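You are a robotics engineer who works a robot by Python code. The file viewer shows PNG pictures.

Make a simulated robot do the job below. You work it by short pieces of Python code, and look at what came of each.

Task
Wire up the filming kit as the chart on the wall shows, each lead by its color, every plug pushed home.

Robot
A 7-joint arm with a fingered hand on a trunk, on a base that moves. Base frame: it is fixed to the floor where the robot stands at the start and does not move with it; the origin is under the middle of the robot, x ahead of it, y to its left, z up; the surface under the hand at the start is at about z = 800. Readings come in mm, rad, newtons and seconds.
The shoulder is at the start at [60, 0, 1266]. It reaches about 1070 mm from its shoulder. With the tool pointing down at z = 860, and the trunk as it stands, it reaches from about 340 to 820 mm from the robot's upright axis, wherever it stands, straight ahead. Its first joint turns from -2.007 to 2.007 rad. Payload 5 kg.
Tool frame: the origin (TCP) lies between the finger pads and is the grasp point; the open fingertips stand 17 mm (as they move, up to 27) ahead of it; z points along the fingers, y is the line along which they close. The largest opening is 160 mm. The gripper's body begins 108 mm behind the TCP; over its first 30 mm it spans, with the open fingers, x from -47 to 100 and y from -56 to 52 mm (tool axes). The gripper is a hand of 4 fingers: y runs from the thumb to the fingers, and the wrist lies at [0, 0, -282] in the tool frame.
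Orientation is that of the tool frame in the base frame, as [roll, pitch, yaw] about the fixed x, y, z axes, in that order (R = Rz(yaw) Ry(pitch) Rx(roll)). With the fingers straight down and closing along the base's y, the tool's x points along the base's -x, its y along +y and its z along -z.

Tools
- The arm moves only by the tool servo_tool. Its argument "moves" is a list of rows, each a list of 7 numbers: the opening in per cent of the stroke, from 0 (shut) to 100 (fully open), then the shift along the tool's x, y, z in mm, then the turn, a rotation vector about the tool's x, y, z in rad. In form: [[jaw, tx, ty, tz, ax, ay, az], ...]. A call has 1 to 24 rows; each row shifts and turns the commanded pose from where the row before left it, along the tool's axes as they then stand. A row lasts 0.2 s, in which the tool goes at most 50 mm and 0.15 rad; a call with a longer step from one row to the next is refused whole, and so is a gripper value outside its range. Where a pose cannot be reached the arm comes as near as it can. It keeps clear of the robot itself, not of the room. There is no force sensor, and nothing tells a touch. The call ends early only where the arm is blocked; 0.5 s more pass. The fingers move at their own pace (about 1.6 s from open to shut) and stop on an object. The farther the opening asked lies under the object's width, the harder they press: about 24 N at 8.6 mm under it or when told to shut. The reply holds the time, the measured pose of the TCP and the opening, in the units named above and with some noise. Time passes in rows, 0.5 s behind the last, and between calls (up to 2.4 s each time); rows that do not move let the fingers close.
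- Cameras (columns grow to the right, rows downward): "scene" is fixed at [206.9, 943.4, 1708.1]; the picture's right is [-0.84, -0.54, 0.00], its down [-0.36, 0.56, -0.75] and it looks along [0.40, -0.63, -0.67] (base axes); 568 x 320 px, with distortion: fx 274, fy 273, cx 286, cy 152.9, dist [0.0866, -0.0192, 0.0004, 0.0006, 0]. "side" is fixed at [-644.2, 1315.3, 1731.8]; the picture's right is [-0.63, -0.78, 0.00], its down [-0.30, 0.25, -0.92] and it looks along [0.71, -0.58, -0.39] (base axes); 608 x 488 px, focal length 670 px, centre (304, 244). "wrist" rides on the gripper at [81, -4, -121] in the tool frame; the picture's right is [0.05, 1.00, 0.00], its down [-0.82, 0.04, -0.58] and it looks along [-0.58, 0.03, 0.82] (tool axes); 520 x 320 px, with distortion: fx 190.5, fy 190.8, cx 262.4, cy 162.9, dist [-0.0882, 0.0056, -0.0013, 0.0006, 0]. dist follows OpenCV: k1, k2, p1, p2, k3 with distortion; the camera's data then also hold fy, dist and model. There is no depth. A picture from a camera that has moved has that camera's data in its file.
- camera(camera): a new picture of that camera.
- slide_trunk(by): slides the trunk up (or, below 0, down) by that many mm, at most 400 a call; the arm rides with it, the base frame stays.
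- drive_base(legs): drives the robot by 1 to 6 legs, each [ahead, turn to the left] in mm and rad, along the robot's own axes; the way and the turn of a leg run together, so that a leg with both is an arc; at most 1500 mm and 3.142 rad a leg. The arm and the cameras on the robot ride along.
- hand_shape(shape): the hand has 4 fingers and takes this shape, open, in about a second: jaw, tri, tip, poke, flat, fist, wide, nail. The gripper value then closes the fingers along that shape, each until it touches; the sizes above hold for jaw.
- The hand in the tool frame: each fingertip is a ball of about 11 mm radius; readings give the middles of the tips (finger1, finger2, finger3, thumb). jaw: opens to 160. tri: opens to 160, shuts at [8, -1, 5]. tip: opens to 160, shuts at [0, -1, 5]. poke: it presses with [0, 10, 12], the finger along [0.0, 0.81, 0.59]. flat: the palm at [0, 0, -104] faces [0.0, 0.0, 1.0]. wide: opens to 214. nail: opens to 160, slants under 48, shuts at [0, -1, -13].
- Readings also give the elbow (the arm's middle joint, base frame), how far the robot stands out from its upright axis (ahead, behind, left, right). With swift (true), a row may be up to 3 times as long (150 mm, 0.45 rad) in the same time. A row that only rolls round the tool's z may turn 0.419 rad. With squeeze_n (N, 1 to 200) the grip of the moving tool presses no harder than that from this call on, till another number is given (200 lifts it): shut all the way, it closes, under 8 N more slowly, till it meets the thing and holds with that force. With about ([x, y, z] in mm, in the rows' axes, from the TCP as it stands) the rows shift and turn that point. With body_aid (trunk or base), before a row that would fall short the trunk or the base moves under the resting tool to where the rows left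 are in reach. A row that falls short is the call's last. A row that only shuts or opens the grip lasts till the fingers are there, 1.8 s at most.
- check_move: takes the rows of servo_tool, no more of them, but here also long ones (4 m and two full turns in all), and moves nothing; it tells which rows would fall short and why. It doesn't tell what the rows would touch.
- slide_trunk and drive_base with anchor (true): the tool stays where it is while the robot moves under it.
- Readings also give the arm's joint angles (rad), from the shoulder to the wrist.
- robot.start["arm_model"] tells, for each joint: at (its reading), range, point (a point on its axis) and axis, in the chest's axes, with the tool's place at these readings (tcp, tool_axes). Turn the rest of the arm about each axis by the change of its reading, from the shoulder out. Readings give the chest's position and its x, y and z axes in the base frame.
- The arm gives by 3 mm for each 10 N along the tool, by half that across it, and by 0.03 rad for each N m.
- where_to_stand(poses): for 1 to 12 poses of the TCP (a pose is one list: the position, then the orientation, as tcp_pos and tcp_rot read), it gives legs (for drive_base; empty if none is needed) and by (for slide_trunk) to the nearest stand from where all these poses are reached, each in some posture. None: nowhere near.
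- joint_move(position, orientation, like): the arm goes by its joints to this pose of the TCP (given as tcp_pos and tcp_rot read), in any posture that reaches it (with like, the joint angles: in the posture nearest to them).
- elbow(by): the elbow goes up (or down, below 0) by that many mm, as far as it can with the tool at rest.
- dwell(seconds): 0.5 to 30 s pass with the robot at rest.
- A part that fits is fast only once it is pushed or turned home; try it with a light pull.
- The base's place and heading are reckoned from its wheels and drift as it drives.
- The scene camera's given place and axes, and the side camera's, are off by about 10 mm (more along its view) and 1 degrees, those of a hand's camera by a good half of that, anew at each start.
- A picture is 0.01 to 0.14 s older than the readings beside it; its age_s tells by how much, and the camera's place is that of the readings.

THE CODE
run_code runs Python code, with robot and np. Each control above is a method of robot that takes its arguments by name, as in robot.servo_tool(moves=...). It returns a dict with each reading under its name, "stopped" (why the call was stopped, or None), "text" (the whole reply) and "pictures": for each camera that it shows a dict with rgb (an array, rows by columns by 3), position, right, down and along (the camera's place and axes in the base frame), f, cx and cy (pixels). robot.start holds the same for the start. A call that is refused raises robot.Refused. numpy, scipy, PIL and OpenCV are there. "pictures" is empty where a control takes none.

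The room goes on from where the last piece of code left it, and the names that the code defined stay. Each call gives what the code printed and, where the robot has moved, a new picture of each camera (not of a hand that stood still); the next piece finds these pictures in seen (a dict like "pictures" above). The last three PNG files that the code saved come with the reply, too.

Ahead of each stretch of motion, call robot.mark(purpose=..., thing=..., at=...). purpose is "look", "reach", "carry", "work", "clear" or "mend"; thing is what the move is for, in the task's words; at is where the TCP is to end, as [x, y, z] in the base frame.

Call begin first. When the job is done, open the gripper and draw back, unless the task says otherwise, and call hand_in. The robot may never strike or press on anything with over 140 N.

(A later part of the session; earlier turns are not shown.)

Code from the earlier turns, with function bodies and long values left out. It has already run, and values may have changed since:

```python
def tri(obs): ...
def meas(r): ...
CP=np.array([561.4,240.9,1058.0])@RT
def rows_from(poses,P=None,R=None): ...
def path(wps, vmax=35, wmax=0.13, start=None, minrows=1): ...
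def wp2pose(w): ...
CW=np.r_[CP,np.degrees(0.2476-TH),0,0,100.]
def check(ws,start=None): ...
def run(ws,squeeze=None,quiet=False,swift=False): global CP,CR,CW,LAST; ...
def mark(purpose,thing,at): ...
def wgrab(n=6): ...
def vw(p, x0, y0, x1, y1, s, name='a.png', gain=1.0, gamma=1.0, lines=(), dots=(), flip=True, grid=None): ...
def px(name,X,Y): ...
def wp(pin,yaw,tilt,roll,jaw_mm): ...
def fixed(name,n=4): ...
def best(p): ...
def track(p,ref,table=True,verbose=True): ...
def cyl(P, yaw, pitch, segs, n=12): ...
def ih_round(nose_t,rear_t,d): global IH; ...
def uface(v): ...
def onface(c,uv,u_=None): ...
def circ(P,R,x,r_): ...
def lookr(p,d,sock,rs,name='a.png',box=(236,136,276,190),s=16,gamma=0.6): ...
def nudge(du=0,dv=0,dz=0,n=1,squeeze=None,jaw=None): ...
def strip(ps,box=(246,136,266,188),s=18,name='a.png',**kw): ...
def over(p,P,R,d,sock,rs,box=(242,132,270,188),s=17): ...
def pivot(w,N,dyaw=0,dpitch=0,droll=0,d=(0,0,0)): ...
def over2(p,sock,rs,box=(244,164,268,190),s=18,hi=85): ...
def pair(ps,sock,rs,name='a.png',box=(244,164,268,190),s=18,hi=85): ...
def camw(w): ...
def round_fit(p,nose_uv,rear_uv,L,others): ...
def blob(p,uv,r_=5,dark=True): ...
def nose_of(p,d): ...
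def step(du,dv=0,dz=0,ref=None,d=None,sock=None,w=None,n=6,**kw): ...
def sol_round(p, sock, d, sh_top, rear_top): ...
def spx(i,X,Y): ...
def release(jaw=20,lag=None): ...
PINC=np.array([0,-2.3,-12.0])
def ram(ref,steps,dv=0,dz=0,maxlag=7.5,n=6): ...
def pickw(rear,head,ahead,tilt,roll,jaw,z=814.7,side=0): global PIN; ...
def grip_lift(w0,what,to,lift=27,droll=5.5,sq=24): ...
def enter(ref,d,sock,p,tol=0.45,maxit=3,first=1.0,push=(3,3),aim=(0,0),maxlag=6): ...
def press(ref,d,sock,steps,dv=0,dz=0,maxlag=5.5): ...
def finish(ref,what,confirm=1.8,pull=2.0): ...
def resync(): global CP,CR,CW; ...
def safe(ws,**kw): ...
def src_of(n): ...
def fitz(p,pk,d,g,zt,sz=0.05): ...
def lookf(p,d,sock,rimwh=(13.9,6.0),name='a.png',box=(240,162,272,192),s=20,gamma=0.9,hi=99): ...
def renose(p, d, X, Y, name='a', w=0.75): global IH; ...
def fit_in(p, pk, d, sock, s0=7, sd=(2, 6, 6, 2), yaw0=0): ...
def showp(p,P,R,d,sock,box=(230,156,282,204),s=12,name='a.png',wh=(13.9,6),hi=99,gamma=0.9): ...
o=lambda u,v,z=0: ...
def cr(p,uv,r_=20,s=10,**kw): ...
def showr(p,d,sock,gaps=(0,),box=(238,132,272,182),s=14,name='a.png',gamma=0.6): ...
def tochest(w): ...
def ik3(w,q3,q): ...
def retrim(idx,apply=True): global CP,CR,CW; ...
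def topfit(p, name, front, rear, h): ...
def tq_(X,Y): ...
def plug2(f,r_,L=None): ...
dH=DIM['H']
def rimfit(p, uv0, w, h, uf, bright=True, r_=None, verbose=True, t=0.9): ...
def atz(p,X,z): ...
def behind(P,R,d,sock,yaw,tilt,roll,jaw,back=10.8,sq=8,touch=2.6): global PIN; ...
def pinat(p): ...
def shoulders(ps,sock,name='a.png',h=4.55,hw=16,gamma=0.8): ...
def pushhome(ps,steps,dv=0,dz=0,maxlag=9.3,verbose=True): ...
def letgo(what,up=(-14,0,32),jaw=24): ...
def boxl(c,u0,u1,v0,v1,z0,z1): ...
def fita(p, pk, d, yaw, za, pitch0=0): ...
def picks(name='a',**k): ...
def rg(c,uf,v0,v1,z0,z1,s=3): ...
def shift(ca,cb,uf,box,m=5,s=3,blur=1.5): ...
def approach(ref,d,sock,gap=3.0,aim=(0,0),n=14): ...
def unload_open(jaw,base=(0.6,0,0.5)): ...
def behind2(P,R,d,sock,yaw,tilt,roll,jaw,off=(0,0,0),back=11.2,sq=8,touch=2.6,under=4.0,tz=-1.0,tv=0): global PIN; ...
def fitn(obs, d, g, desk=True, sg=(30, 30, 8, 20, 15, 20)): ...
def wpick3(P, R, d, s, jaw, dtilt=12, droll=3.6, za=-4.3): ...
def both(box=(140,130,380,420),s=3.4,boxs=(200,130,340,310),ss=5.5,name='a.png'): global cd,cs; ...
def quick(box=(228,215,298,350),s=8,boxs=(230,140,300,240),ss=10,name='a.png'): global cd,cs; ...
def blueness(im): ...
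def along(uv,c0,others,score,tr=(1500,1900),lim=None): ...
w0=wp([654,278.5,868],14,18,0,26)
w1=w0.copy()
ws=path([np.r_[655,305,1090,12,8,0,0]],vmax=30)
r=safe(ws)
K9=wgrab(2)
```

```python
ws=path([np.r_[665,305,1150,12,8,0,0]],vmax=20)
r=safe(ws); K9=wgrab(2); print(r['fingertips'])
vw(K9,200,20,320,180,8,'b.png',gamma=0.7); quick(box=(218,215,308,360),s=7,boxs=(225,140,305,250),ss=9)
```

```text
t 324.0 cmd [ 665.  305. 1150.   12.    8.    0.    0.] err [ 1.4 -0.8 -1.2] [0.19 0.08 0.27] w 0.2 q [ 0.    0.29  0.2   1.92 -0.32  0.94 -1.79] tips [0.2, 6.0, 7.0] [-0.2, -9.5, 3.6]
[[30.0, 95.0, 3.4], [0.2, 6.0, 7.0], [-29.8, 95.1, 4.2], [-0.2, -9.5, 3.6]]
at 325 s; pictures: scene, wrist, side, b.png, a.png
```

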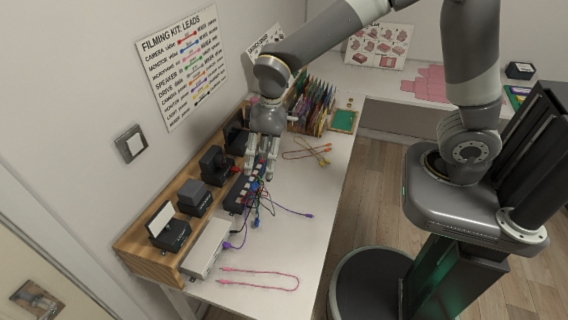

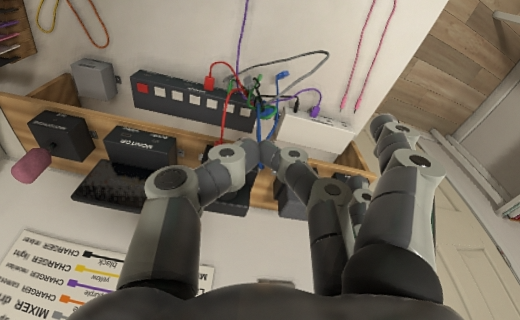

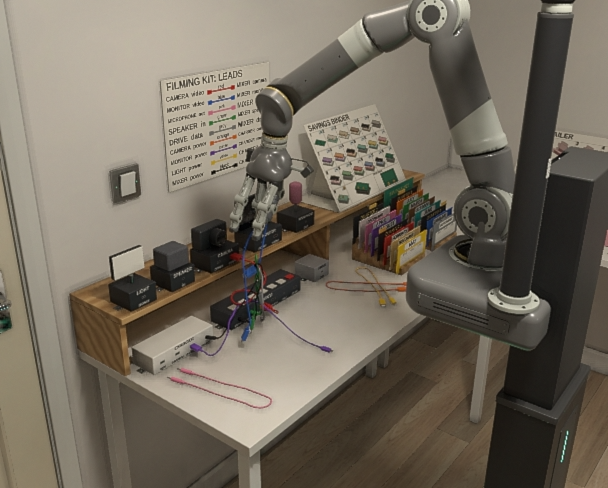

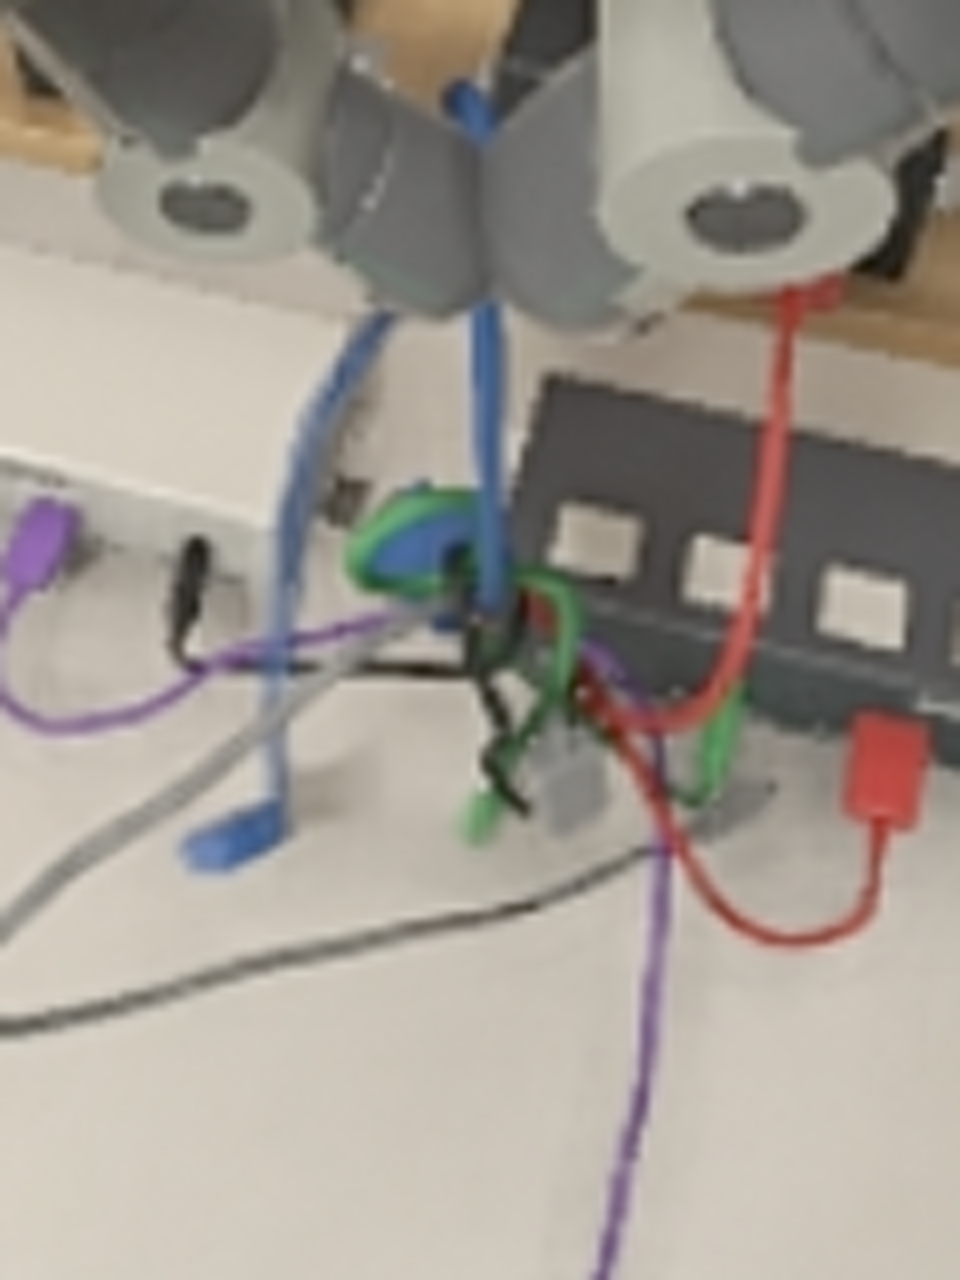

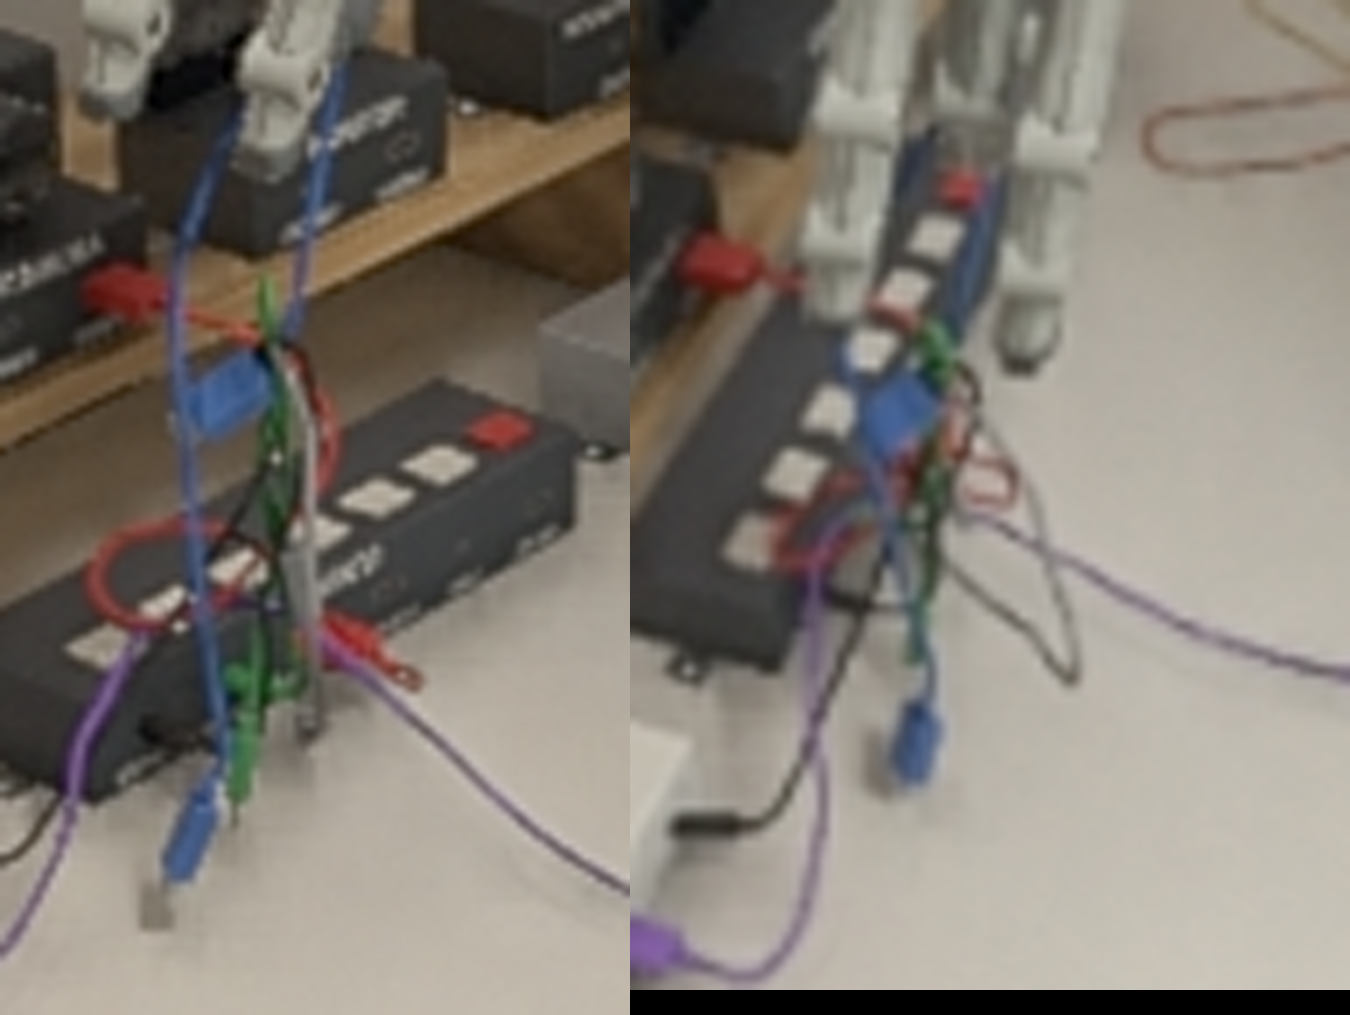

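```python
ws=path([np.r_[668,303,1172,12,8,0,0]],vmax=8)
r=run(ws); K9=wgrab(2); track(K9,K9,verbose=False) if False else None
print([ (meas(robot.camera(camera='wrist'))[0]-CP).round(1) for i in range(0)])
vw(K9,200,20,320,180,8,'b.png',gamma=0.7); quick(box=(218,215,308,360),s=7,boxs=(225,140,305,250),ss=9)
```

```text
t 328.4 cmd [ 668.  303. 1172.   12.    8.    0.    0.] err [2.  0.3 1.7] [0.19 0.08 0.15] w 0.2 q [ 0.01  0.26  0.2   1.88 -0.33  1.01 -1.82] tips [0.2, 6.0, 7.0] [-0.2, -9.5, 3.6]
[]
at 329 s; pictures: scene, wrist, side, b.png, a.png
```

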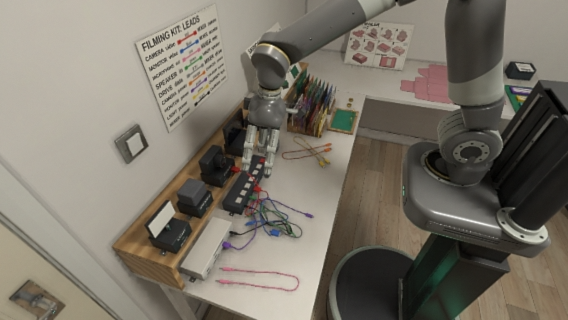

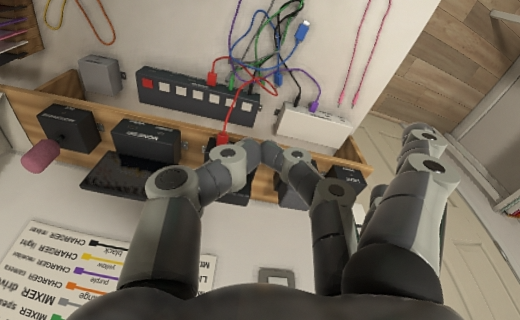

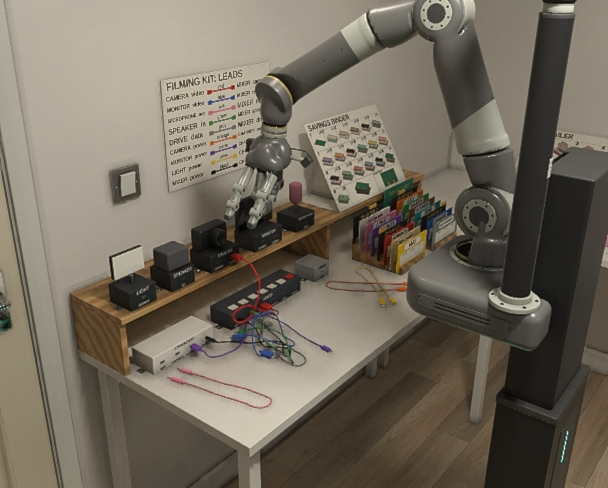

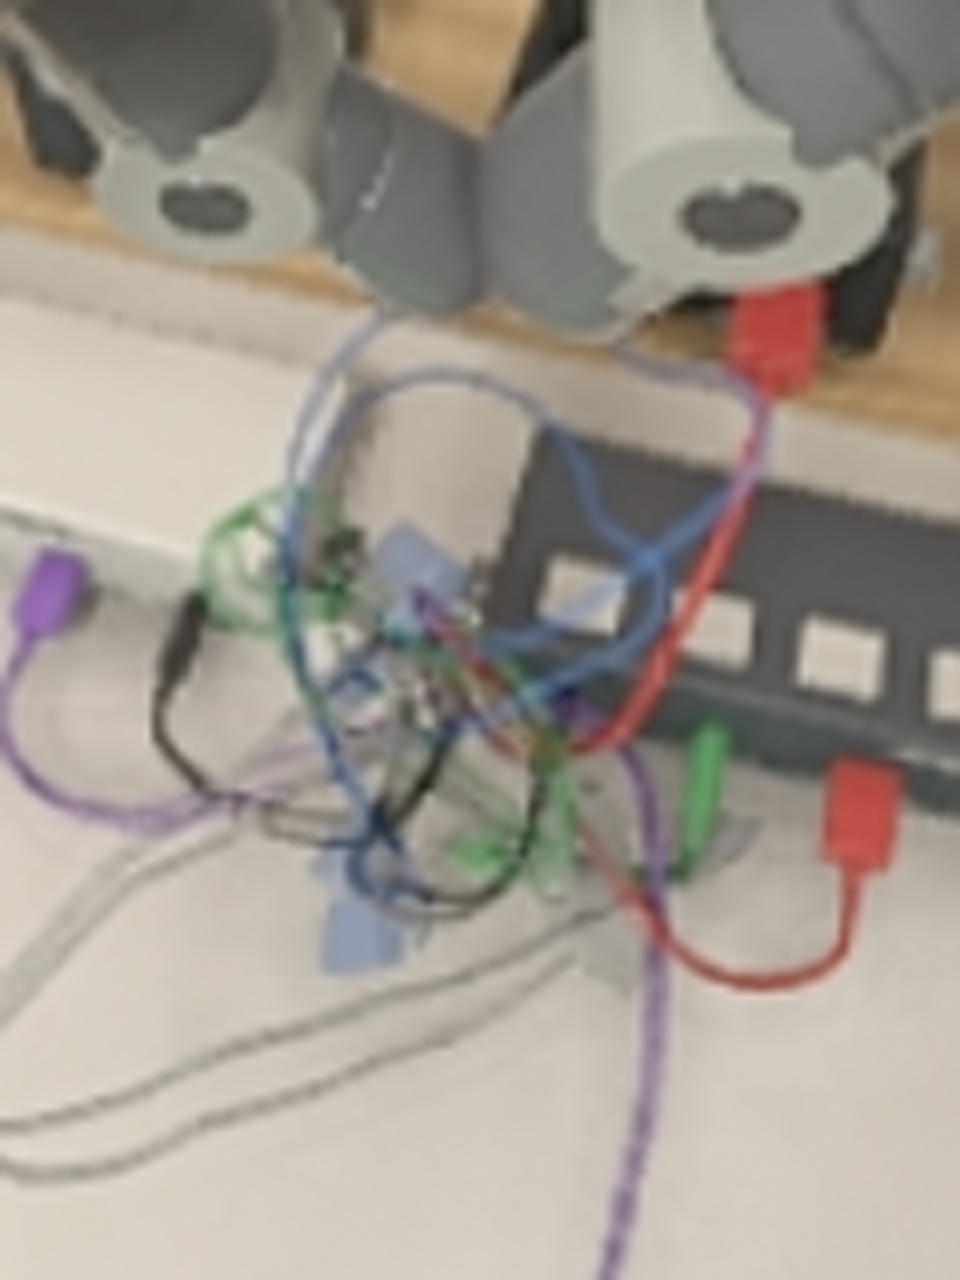

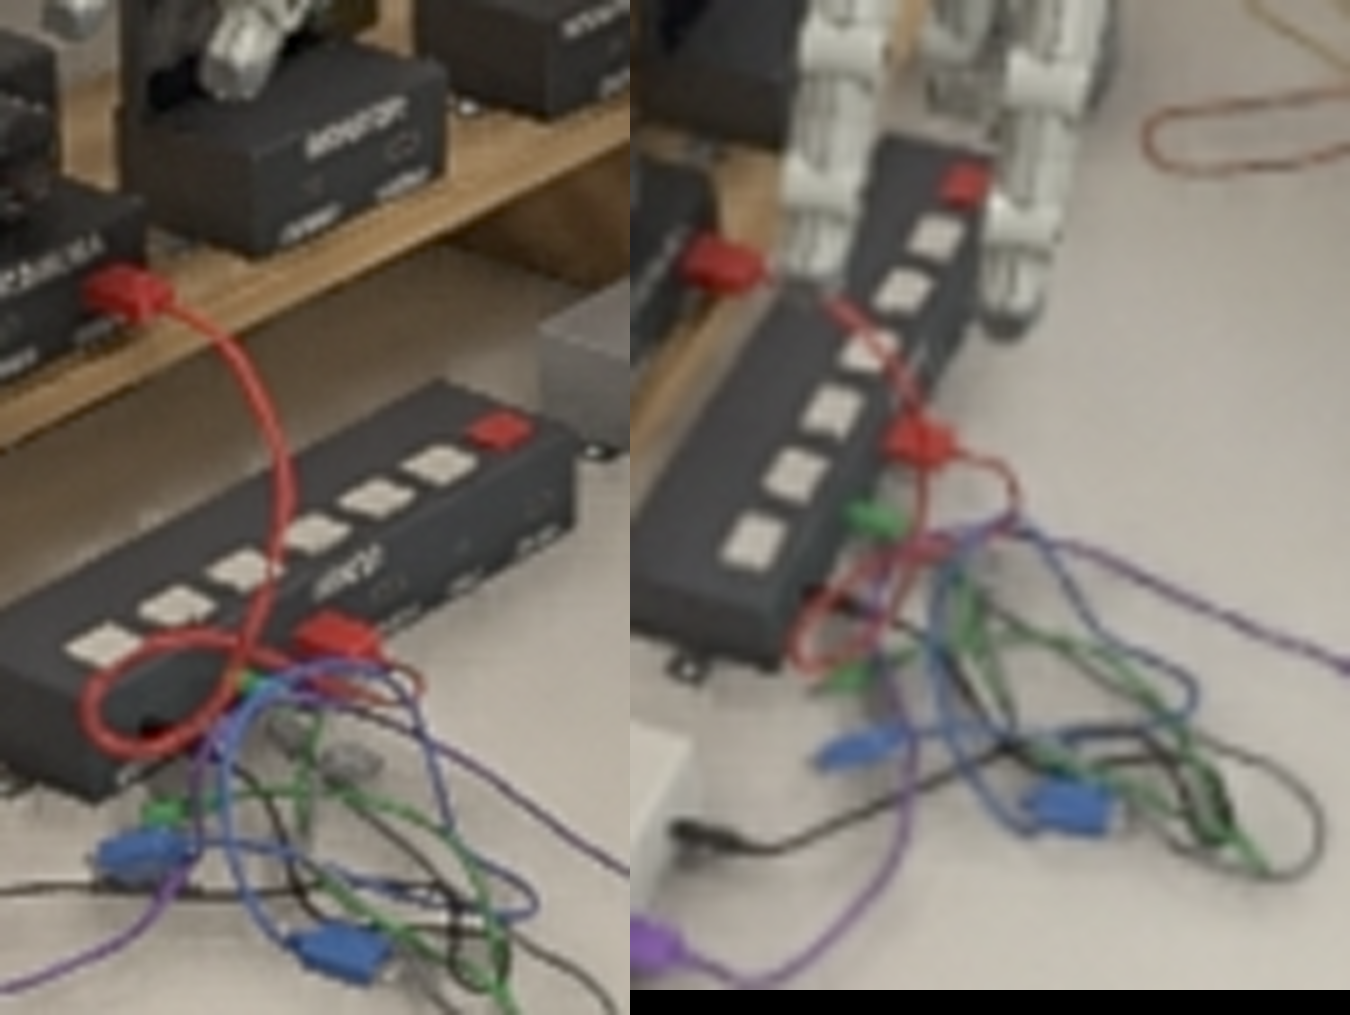

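```python
cs=fixed('scene',12); cd=fixed('side',12); K10=wgrab(24); best(K10)
vw(K10,200,0,330,120,10,'a.png',gamma=0.8)
vw(cd,200,280,340,390,9.5,'b.png',flip=False,gamma=0.8)
vw(cs,225,180,325,260,13,'c.png',flip=False,gamma=0.8)
```

```text
at 334 s; pictures: a.png, b.png, c.png
```

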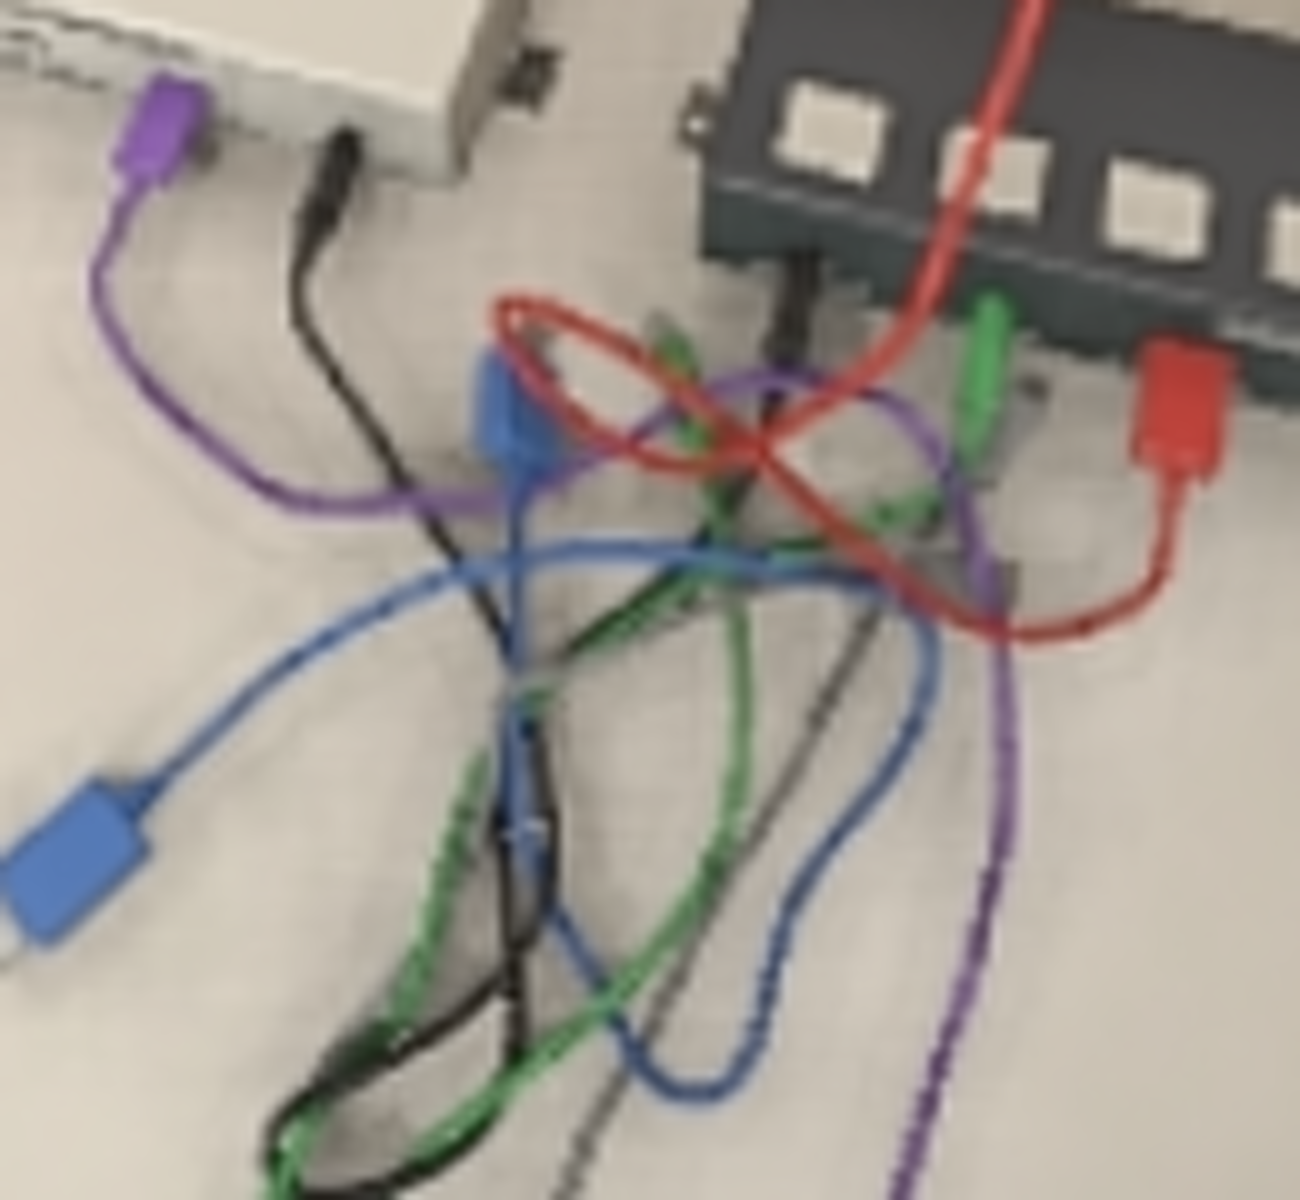

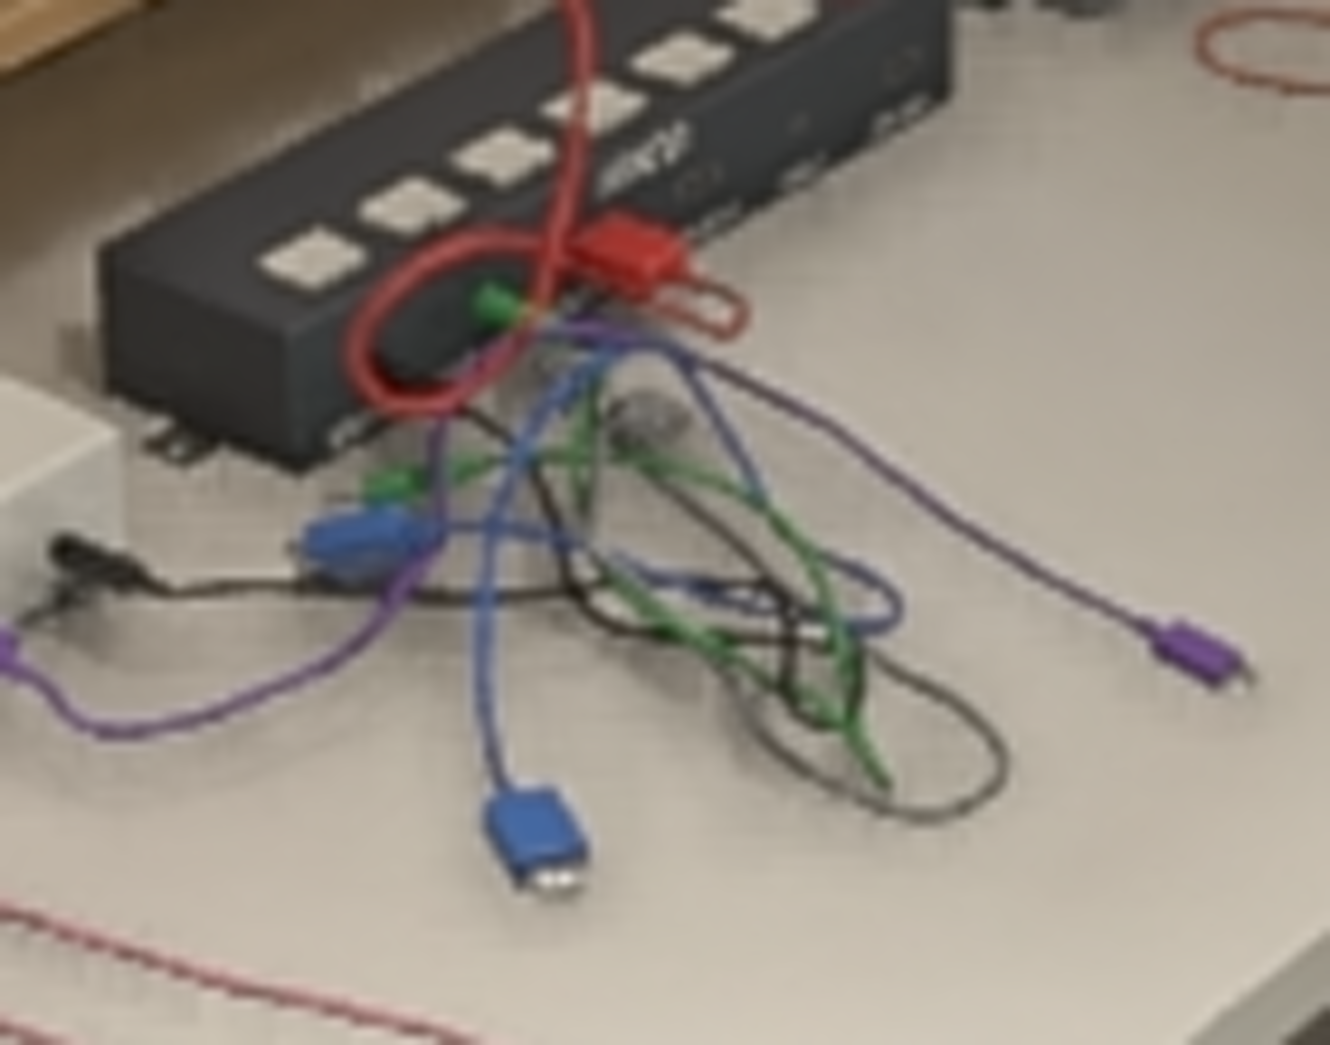

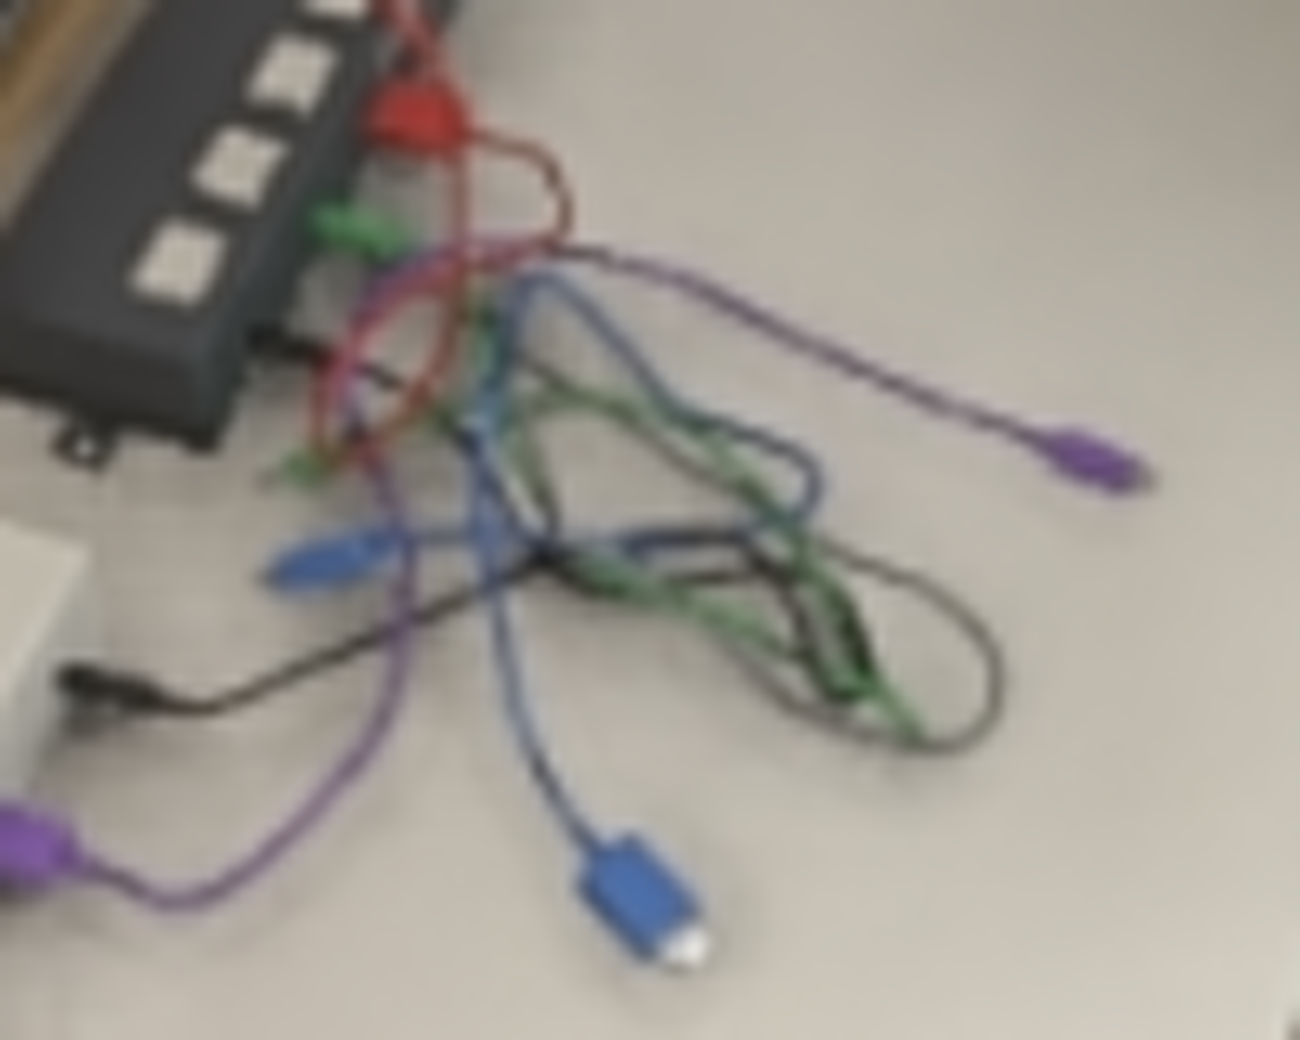

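```python
am=robot.start['arm_model']; print(am if not isinstance(am,dict) else {k:(v if k!='joints' else [(j['range']) for j in v]) for k,v in am.items()})
for nm,a,b in [('nose',(555,890),(695,958)),('rear',(520,795),(603,852)),('c1',(487,640),(515,690))]:
    X,e=tri([(cd,px('b',*a)),(cs,px('c',*b))]); print(nm,X.round(),e)
for yaw in (110,130,150):
    PIN=PINC.copy(); print(yaw,check(path([wp([600,420,900],yaw*0.9,5,4,29),wp([590,430,815],yaw,5,4,29)]))[:600])
```

```text
{'at': [0.04049, 0.38153, -0.22026, 2.05792, -0.09285, 0.83113, -2.12738], 'range': [[-1.95477, 1.95477], [-0.31416, 2.70526], [-2.56563, 2.56563], [0.03491, 2.56563], [-2.86234, 2.86234], [-2.86234, 2.86234], [-3.00197, 3.00197]], 'point': [[59.9, 0.0, -99.9], [59.9, 0.0, 0.1], [103.1, -1.8, 107.8], [239.3, -16.0, 344.8], [346.6, -48.6, 275.4], [511.7, -107.0, 73.5], [511.7, -107.0, 3.5]], 'axis': [[0.0, 0.0, -1.0], [0.0404, 0.9992, 0.0], [0.372, -0.0151, 0.9281], [0.242, 0.9669, -0.0813], [0.6177, -0.2182, -0.7555], [0.4575, 0.7352, -0.5002], [0.0, -0.0001, -1.0]], 'slides': [False, False, False, False, False, False, False], 'tcp': [511.7, -107.0, -208.3], 'tool_axes': [[-1.0, 0.0001, 0.0], [0.0001, 1.0, -0.0001], [0.0, -0.0001, -1.0]]}
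nose [581. 435. 807.] [array([ 0.5, -0.2]), array([-0.3,  0.2])]
rear [613. 414. 810.] [array([-0.2,  0.1]), array([ 0.1, -0.1])]
c1 [649. 386. 828.] [array([-0.3,  0.1]), array([ 0.1, -0.1])]
110 every row is in reach
fingertips at the last pose, as now bent (base frame): [[409.0, 474.0, 803.0], [467.0, 548.0, 797.0], [377.0, 525.0, 809.0], [481.0, 557.0, 800.0]]
130 every row is in reach
fingertips at the last pose, as now bent (base frame): [[440.0, 456.0, 804.0], [469.0, 545.0, 797.0], [393.0, 493.0, 809.0], [479.0, 558.0, 800.0]]
150 would fall short: row 19, 20, 21 (row 19: joint 7 at its end (1 is at the shoulder); short by 23.0 mm and 0.087 rad; another posture of the arm reaches the last pose; with body_aid the robot looks for a place from which the rows are in reach)
fingertips at the last pose, as now bent (base frame): [[475.0, 449.0, 804.0], [472.0, 543.0, 797.0], [419.0, 468.0, 809.0], [477.0, 558.0, 800.0]]
at 336 s; pictures: scene, wrist, side
```

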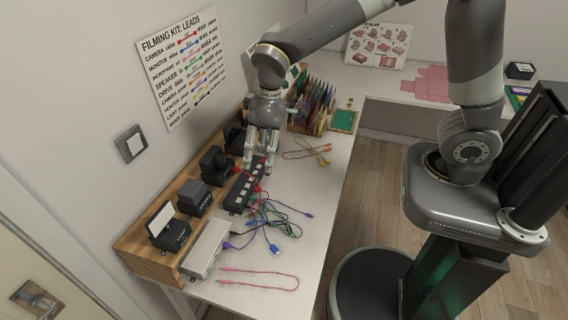

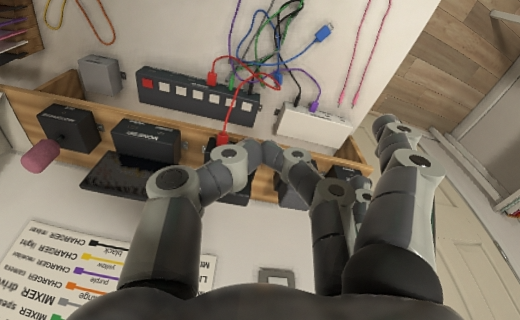

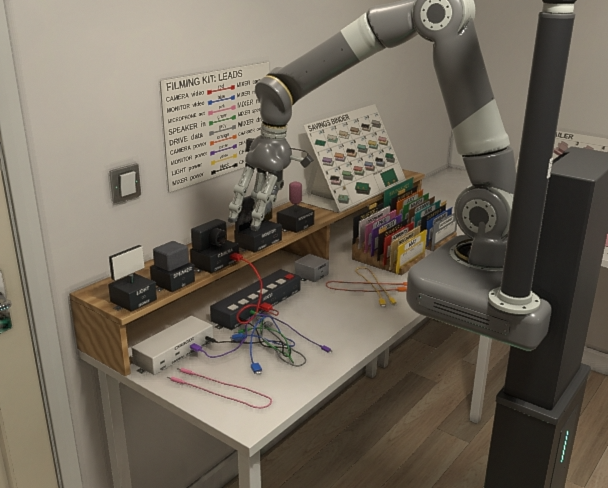

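```python
for yaw in (138,142,146):
    PIN=PINC.copy(); print(yaw,check(path([wp([610,405,950],yaw*0.85,5,4,29),wp([606,416,845],yaw,6,5,29),wp([604,418,815],yaw,6,4,29)]))[:200])
```

```text
138 would fall short: row 18 (row 18: joint 7 at its end (1 is at the shoulder); short by 21.0 mm and 0.07 rad; another posture of the arm reaches the last pose; with body_aid the robot looks for a place 
142 would fall short: row 17, 18 (row 17: joint 7 at its end (1 is at the shoulder); short by 8.0 mm and 0.035 rad; another posture of the arm reaches the last pose; with body_aid the robot looks for a pl
146 would fall short: row 18, 19 (row 18: joint 7 at its end (1 is at the shoulder); short by 27.0 mm and 0.122 rad; another posture of the arm reaches the last pose; with body_aid the robot looks for a p
at 338 s; pictures: scene, wrist, side
```

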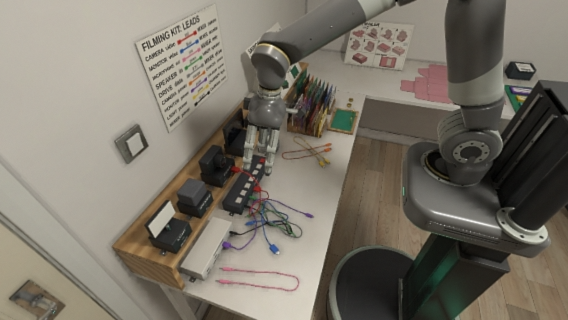

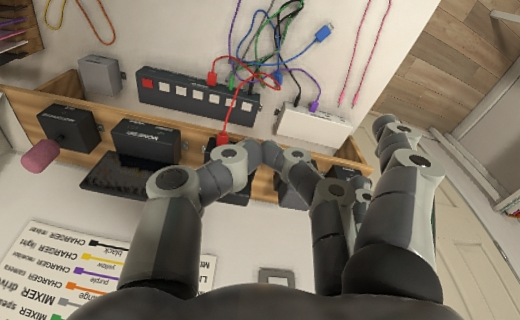

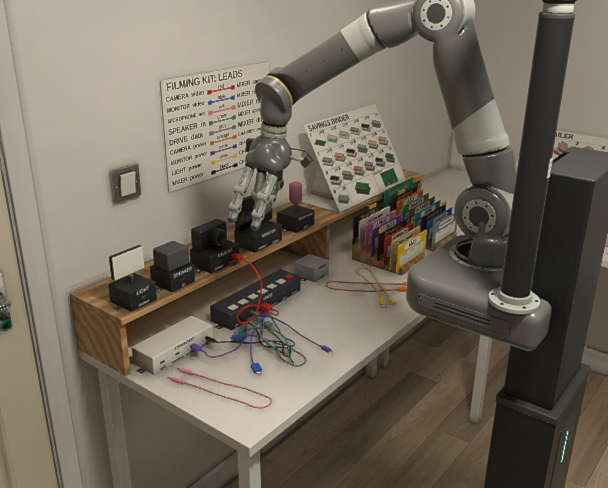

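```python
import re
def short(t):
    m=re.search(r'short by ([\d.]+) mm and ([\d.]+) rad',t); return 'ok' if t.startswith('every') else t[18:40]+str(m.groups() if m else t[:200])
def chk(ws): return robot.check_move(moves=rows_from([wp2pose(w) for w in ws]))['text']
PIN=PINC.copy()
for dz in (0,-110):
  for yaw,tilt in ((146,6),(140,6),(134,6),(146,0)):
    ws=path([wp([610,405,900+dz],105,5,4,29),wp([606,416,845+dz],yaw-12,tilt,5,29)],vmax=70,wmax=0.25)
    ws+= [wp([604,418,845-30*f+dz],yaw-12+12*f,tilt,5-f,29) for f in np.linspace(0.1,1,24-len(ws))]
    print(dz,yaw,tilt,len(ws),short(chk(ws)))
```

```text
0 146 6 24 row 16, 17, 18, 19, 20('4.0', '0.035')
0 140 6 24 row 21, 22, 23 (row 21('4.0', '0.017')
0 134 6 24 ok
0 146 0 24 ok
-110 146 6 24 row 17, 18, 19, 20, 21('4.0', '0.035')
-110 140 6 24 ok
-110 134 6 24 ok
-110 146 0 24 ok
at 341 s; pictures: scene, wrist, side
```

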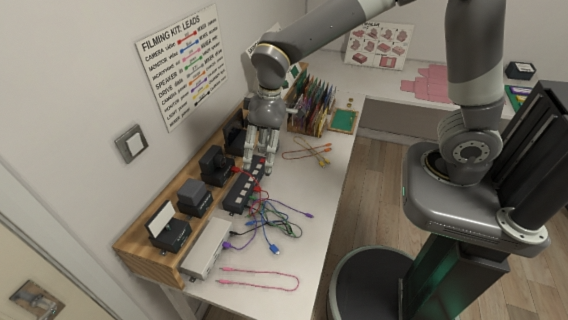

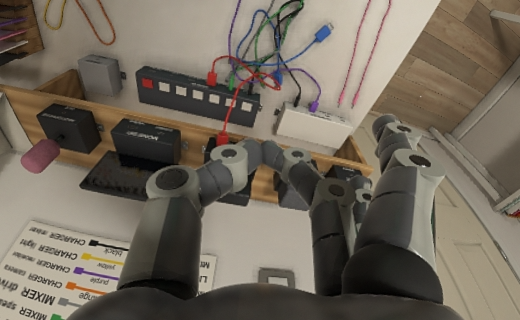

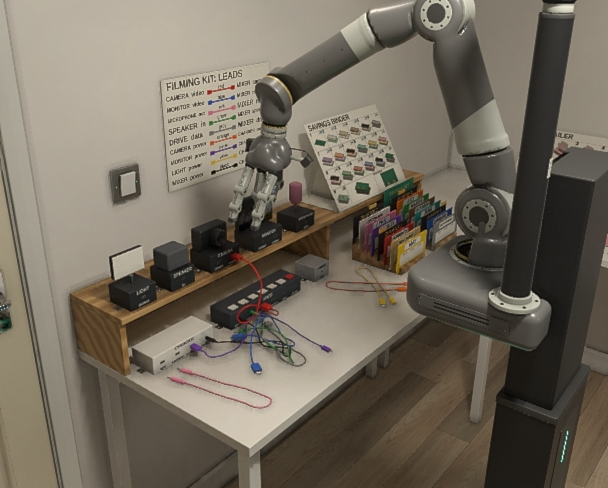

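```python
mark('mend','blue lead plug',[604,418,803])
r=robot.hand_shape(shape='nail'); LAST=r; CW[6]=100
PIN=PINC.copy()
ws=path([wp([625,385,1000],75,3,4,70),wp([610,410,900],122,0,6,29),wp([606,416,852],138,0,7,29)],vmax=38,wmax=0.14); print(len(ws),short(check(ws)))
r=safe(ws,squeeze=200); K11=wgrab(12); best(K11)
vw(K11,210,90,310,190,10,'a.png',gamma=0.8)
```

```text
17 ok
t 345.8 cmd [603.5 413.2 840.4 138.    0.    7.   18.1] err [ 1.5 -0.7  0.2] [-0.21 -0.2   0.12] w 29.1 q [ 0.16  1.14  0.76  1.78 -1.37  1.   -3.01] tips [0.3, 25.6, -12.3] [-0.6, -26.6, -14.4]
at 346 s; pictures: scene, wrist, side, a.png
```

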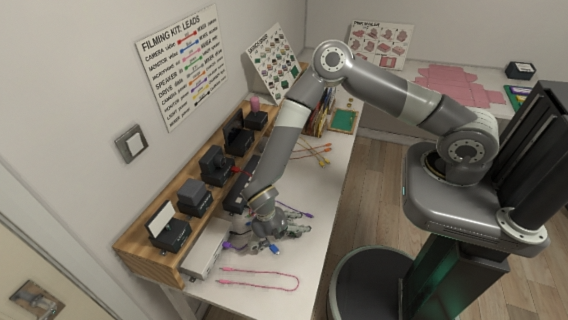

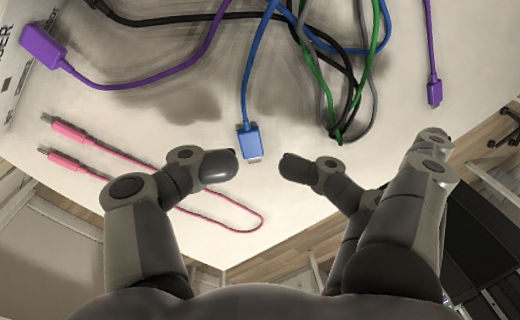

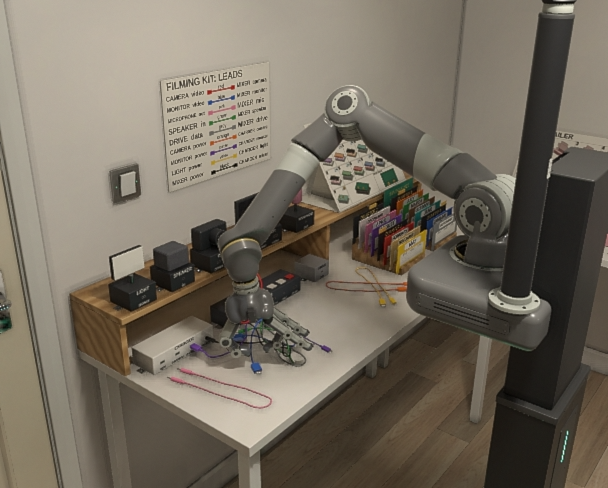

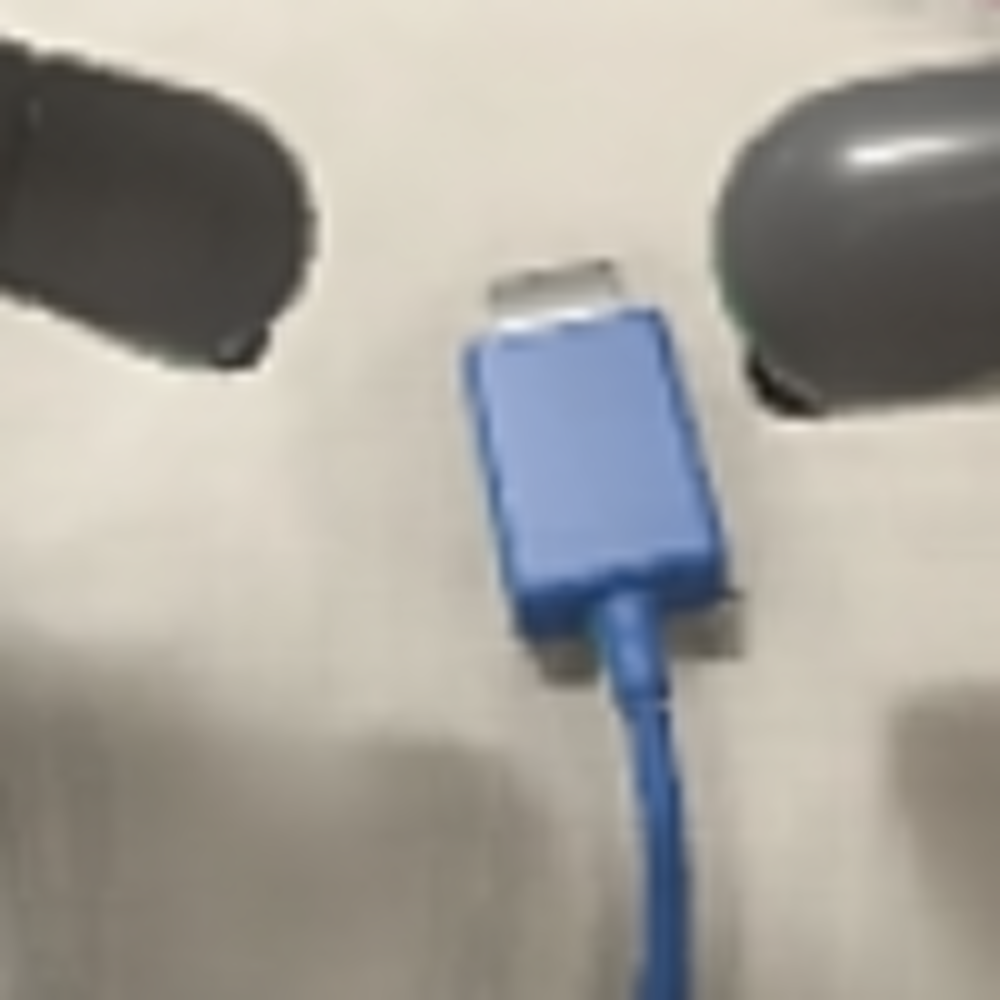

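```python
pk=picks(flt=(465,346),frt=(665,304),rlt=(508,598),rrt=(724,552),rlb=(522,640),rrb=(722,597),nlt=(492,280),nrt=(610,256))
Pb,Rb=fitn([(best(K11),pk,0.3)],dH,np.array([588,432,807,148,-6,0.]))
for dt in (12,9,6):
    w0=wpick3(Pb,Rb,dH,8.5,29,dtilt=dt); print(w0.round(1),short(check(path([w0],vmax=7))))
```

```text
shoulder [590.9 428.2 807. ] ang [149.7  -2.7  -1.6] rear [615.9 413.5 808.4] cost 6.4
[606.9 416.3 803.8 149.6   9.3   2.   18.1] row 2, 3, 4, 5, 6 (row('6.0', '0.052')
[607.1 416.2 803.8 149.6   6.3   2.   18.1] row 3, 4, 6 (row 3: jo('8.0', '0.052')
[607.3 416.1 803.8 149.6   3.3   2.   18.1] row 4, 6 (row 4: joint('6.0', '0.052')
at 346 s; pictures: scene, wrist, side
```

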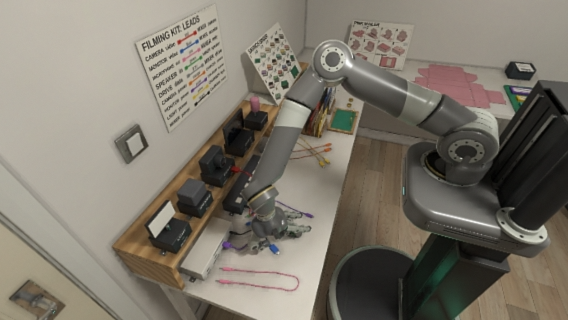

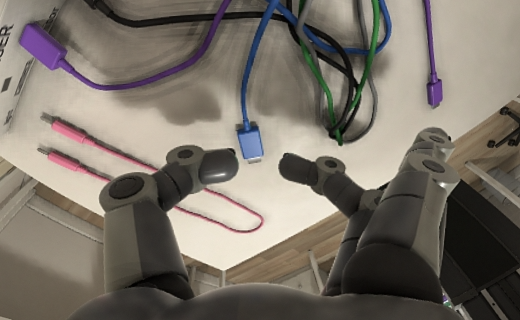

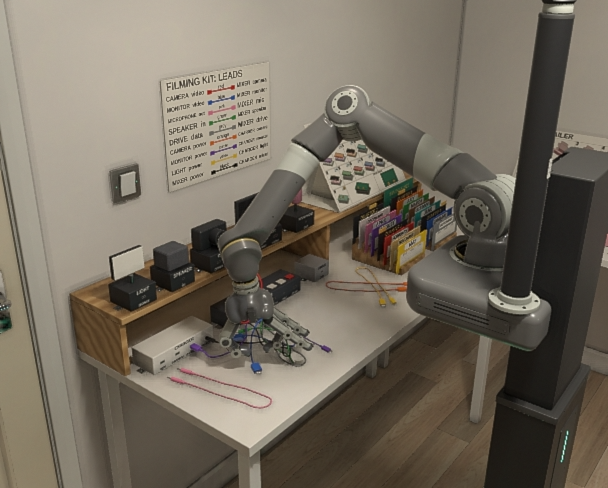

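```python
w0=wpick3(Pb,Rb,dH,8.5,29,dtilt=8,droll=5.6); print(w0.round(1))
for yaw,tilt in ((149,5),(146,5),(143,5),(146,2),(140,5)):
  for n in (8,14):
    w=w0.copy(); w[3]=yaw; w[4]=tilt; print(yaw,tilt,n,short(check(path([w],minrows=n))))
```

```text
[607.1 416.  803.9 149.5   5.3   4.   18.1]
149 5 8 row 2, 3, 5, 6, 7 (row('4.0', '0.017')
149 5 14 row 3, 10 (row 3: join('3.0', '0.017')
146 5 8 row 2, 3, 4, 5, 6, 7 (('3.0', '0.017')
146 5 14 ok
143 5 8 row 3, 5, 7 (row 3: jo('6.0', '0.017')
143 5 14 ok
146 2 8 row 3, 4, 5, 6, 7 (row('4.0', '0.017')
146 2 14 row 5, 9 (row 5: joint('3.0', '0.017')
140 5 8 row 4, 5, 6, 7 (row 4:('4.0', '0.017')
140 5 14 row 6, 10, 12 (row 6: ('3.0', '0.017')
at 346 s; pictures: scene, wrist, side
```

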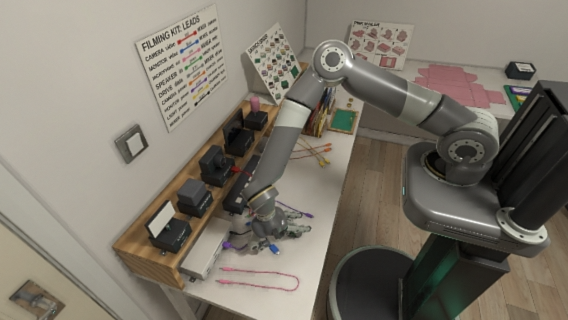

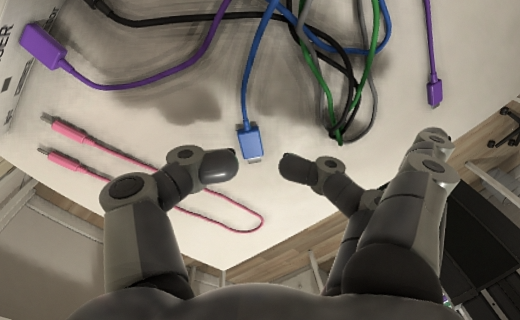

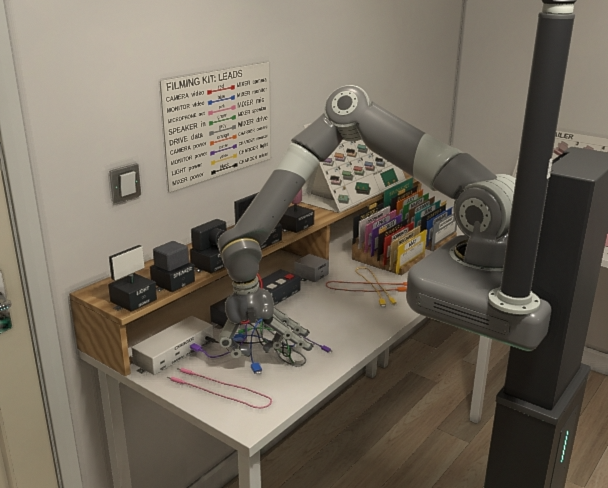

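```python
print(LAST['elbow']); r=robot.elbow(by=-80); LAST=r; print(r['elbow'],r['joint angles'],r['stopped'],(meas(r)[0]-CP).round(1))
w0[3]=147
print(short(check(path([w0],vmax=10))))
```

```text
[457.2, 293.4, 1401.2]
[480.5, 230.3, 1324.0] [0.347, 1.375, 1.044, 1.784, -1.777, 1.328, -3.011] None [ 1.1 -1.  -0.1]
row 2, 3, 5 (row 2: jo('9.0', '0.052')
at 347 s; pictures: scene, wrist, side
```

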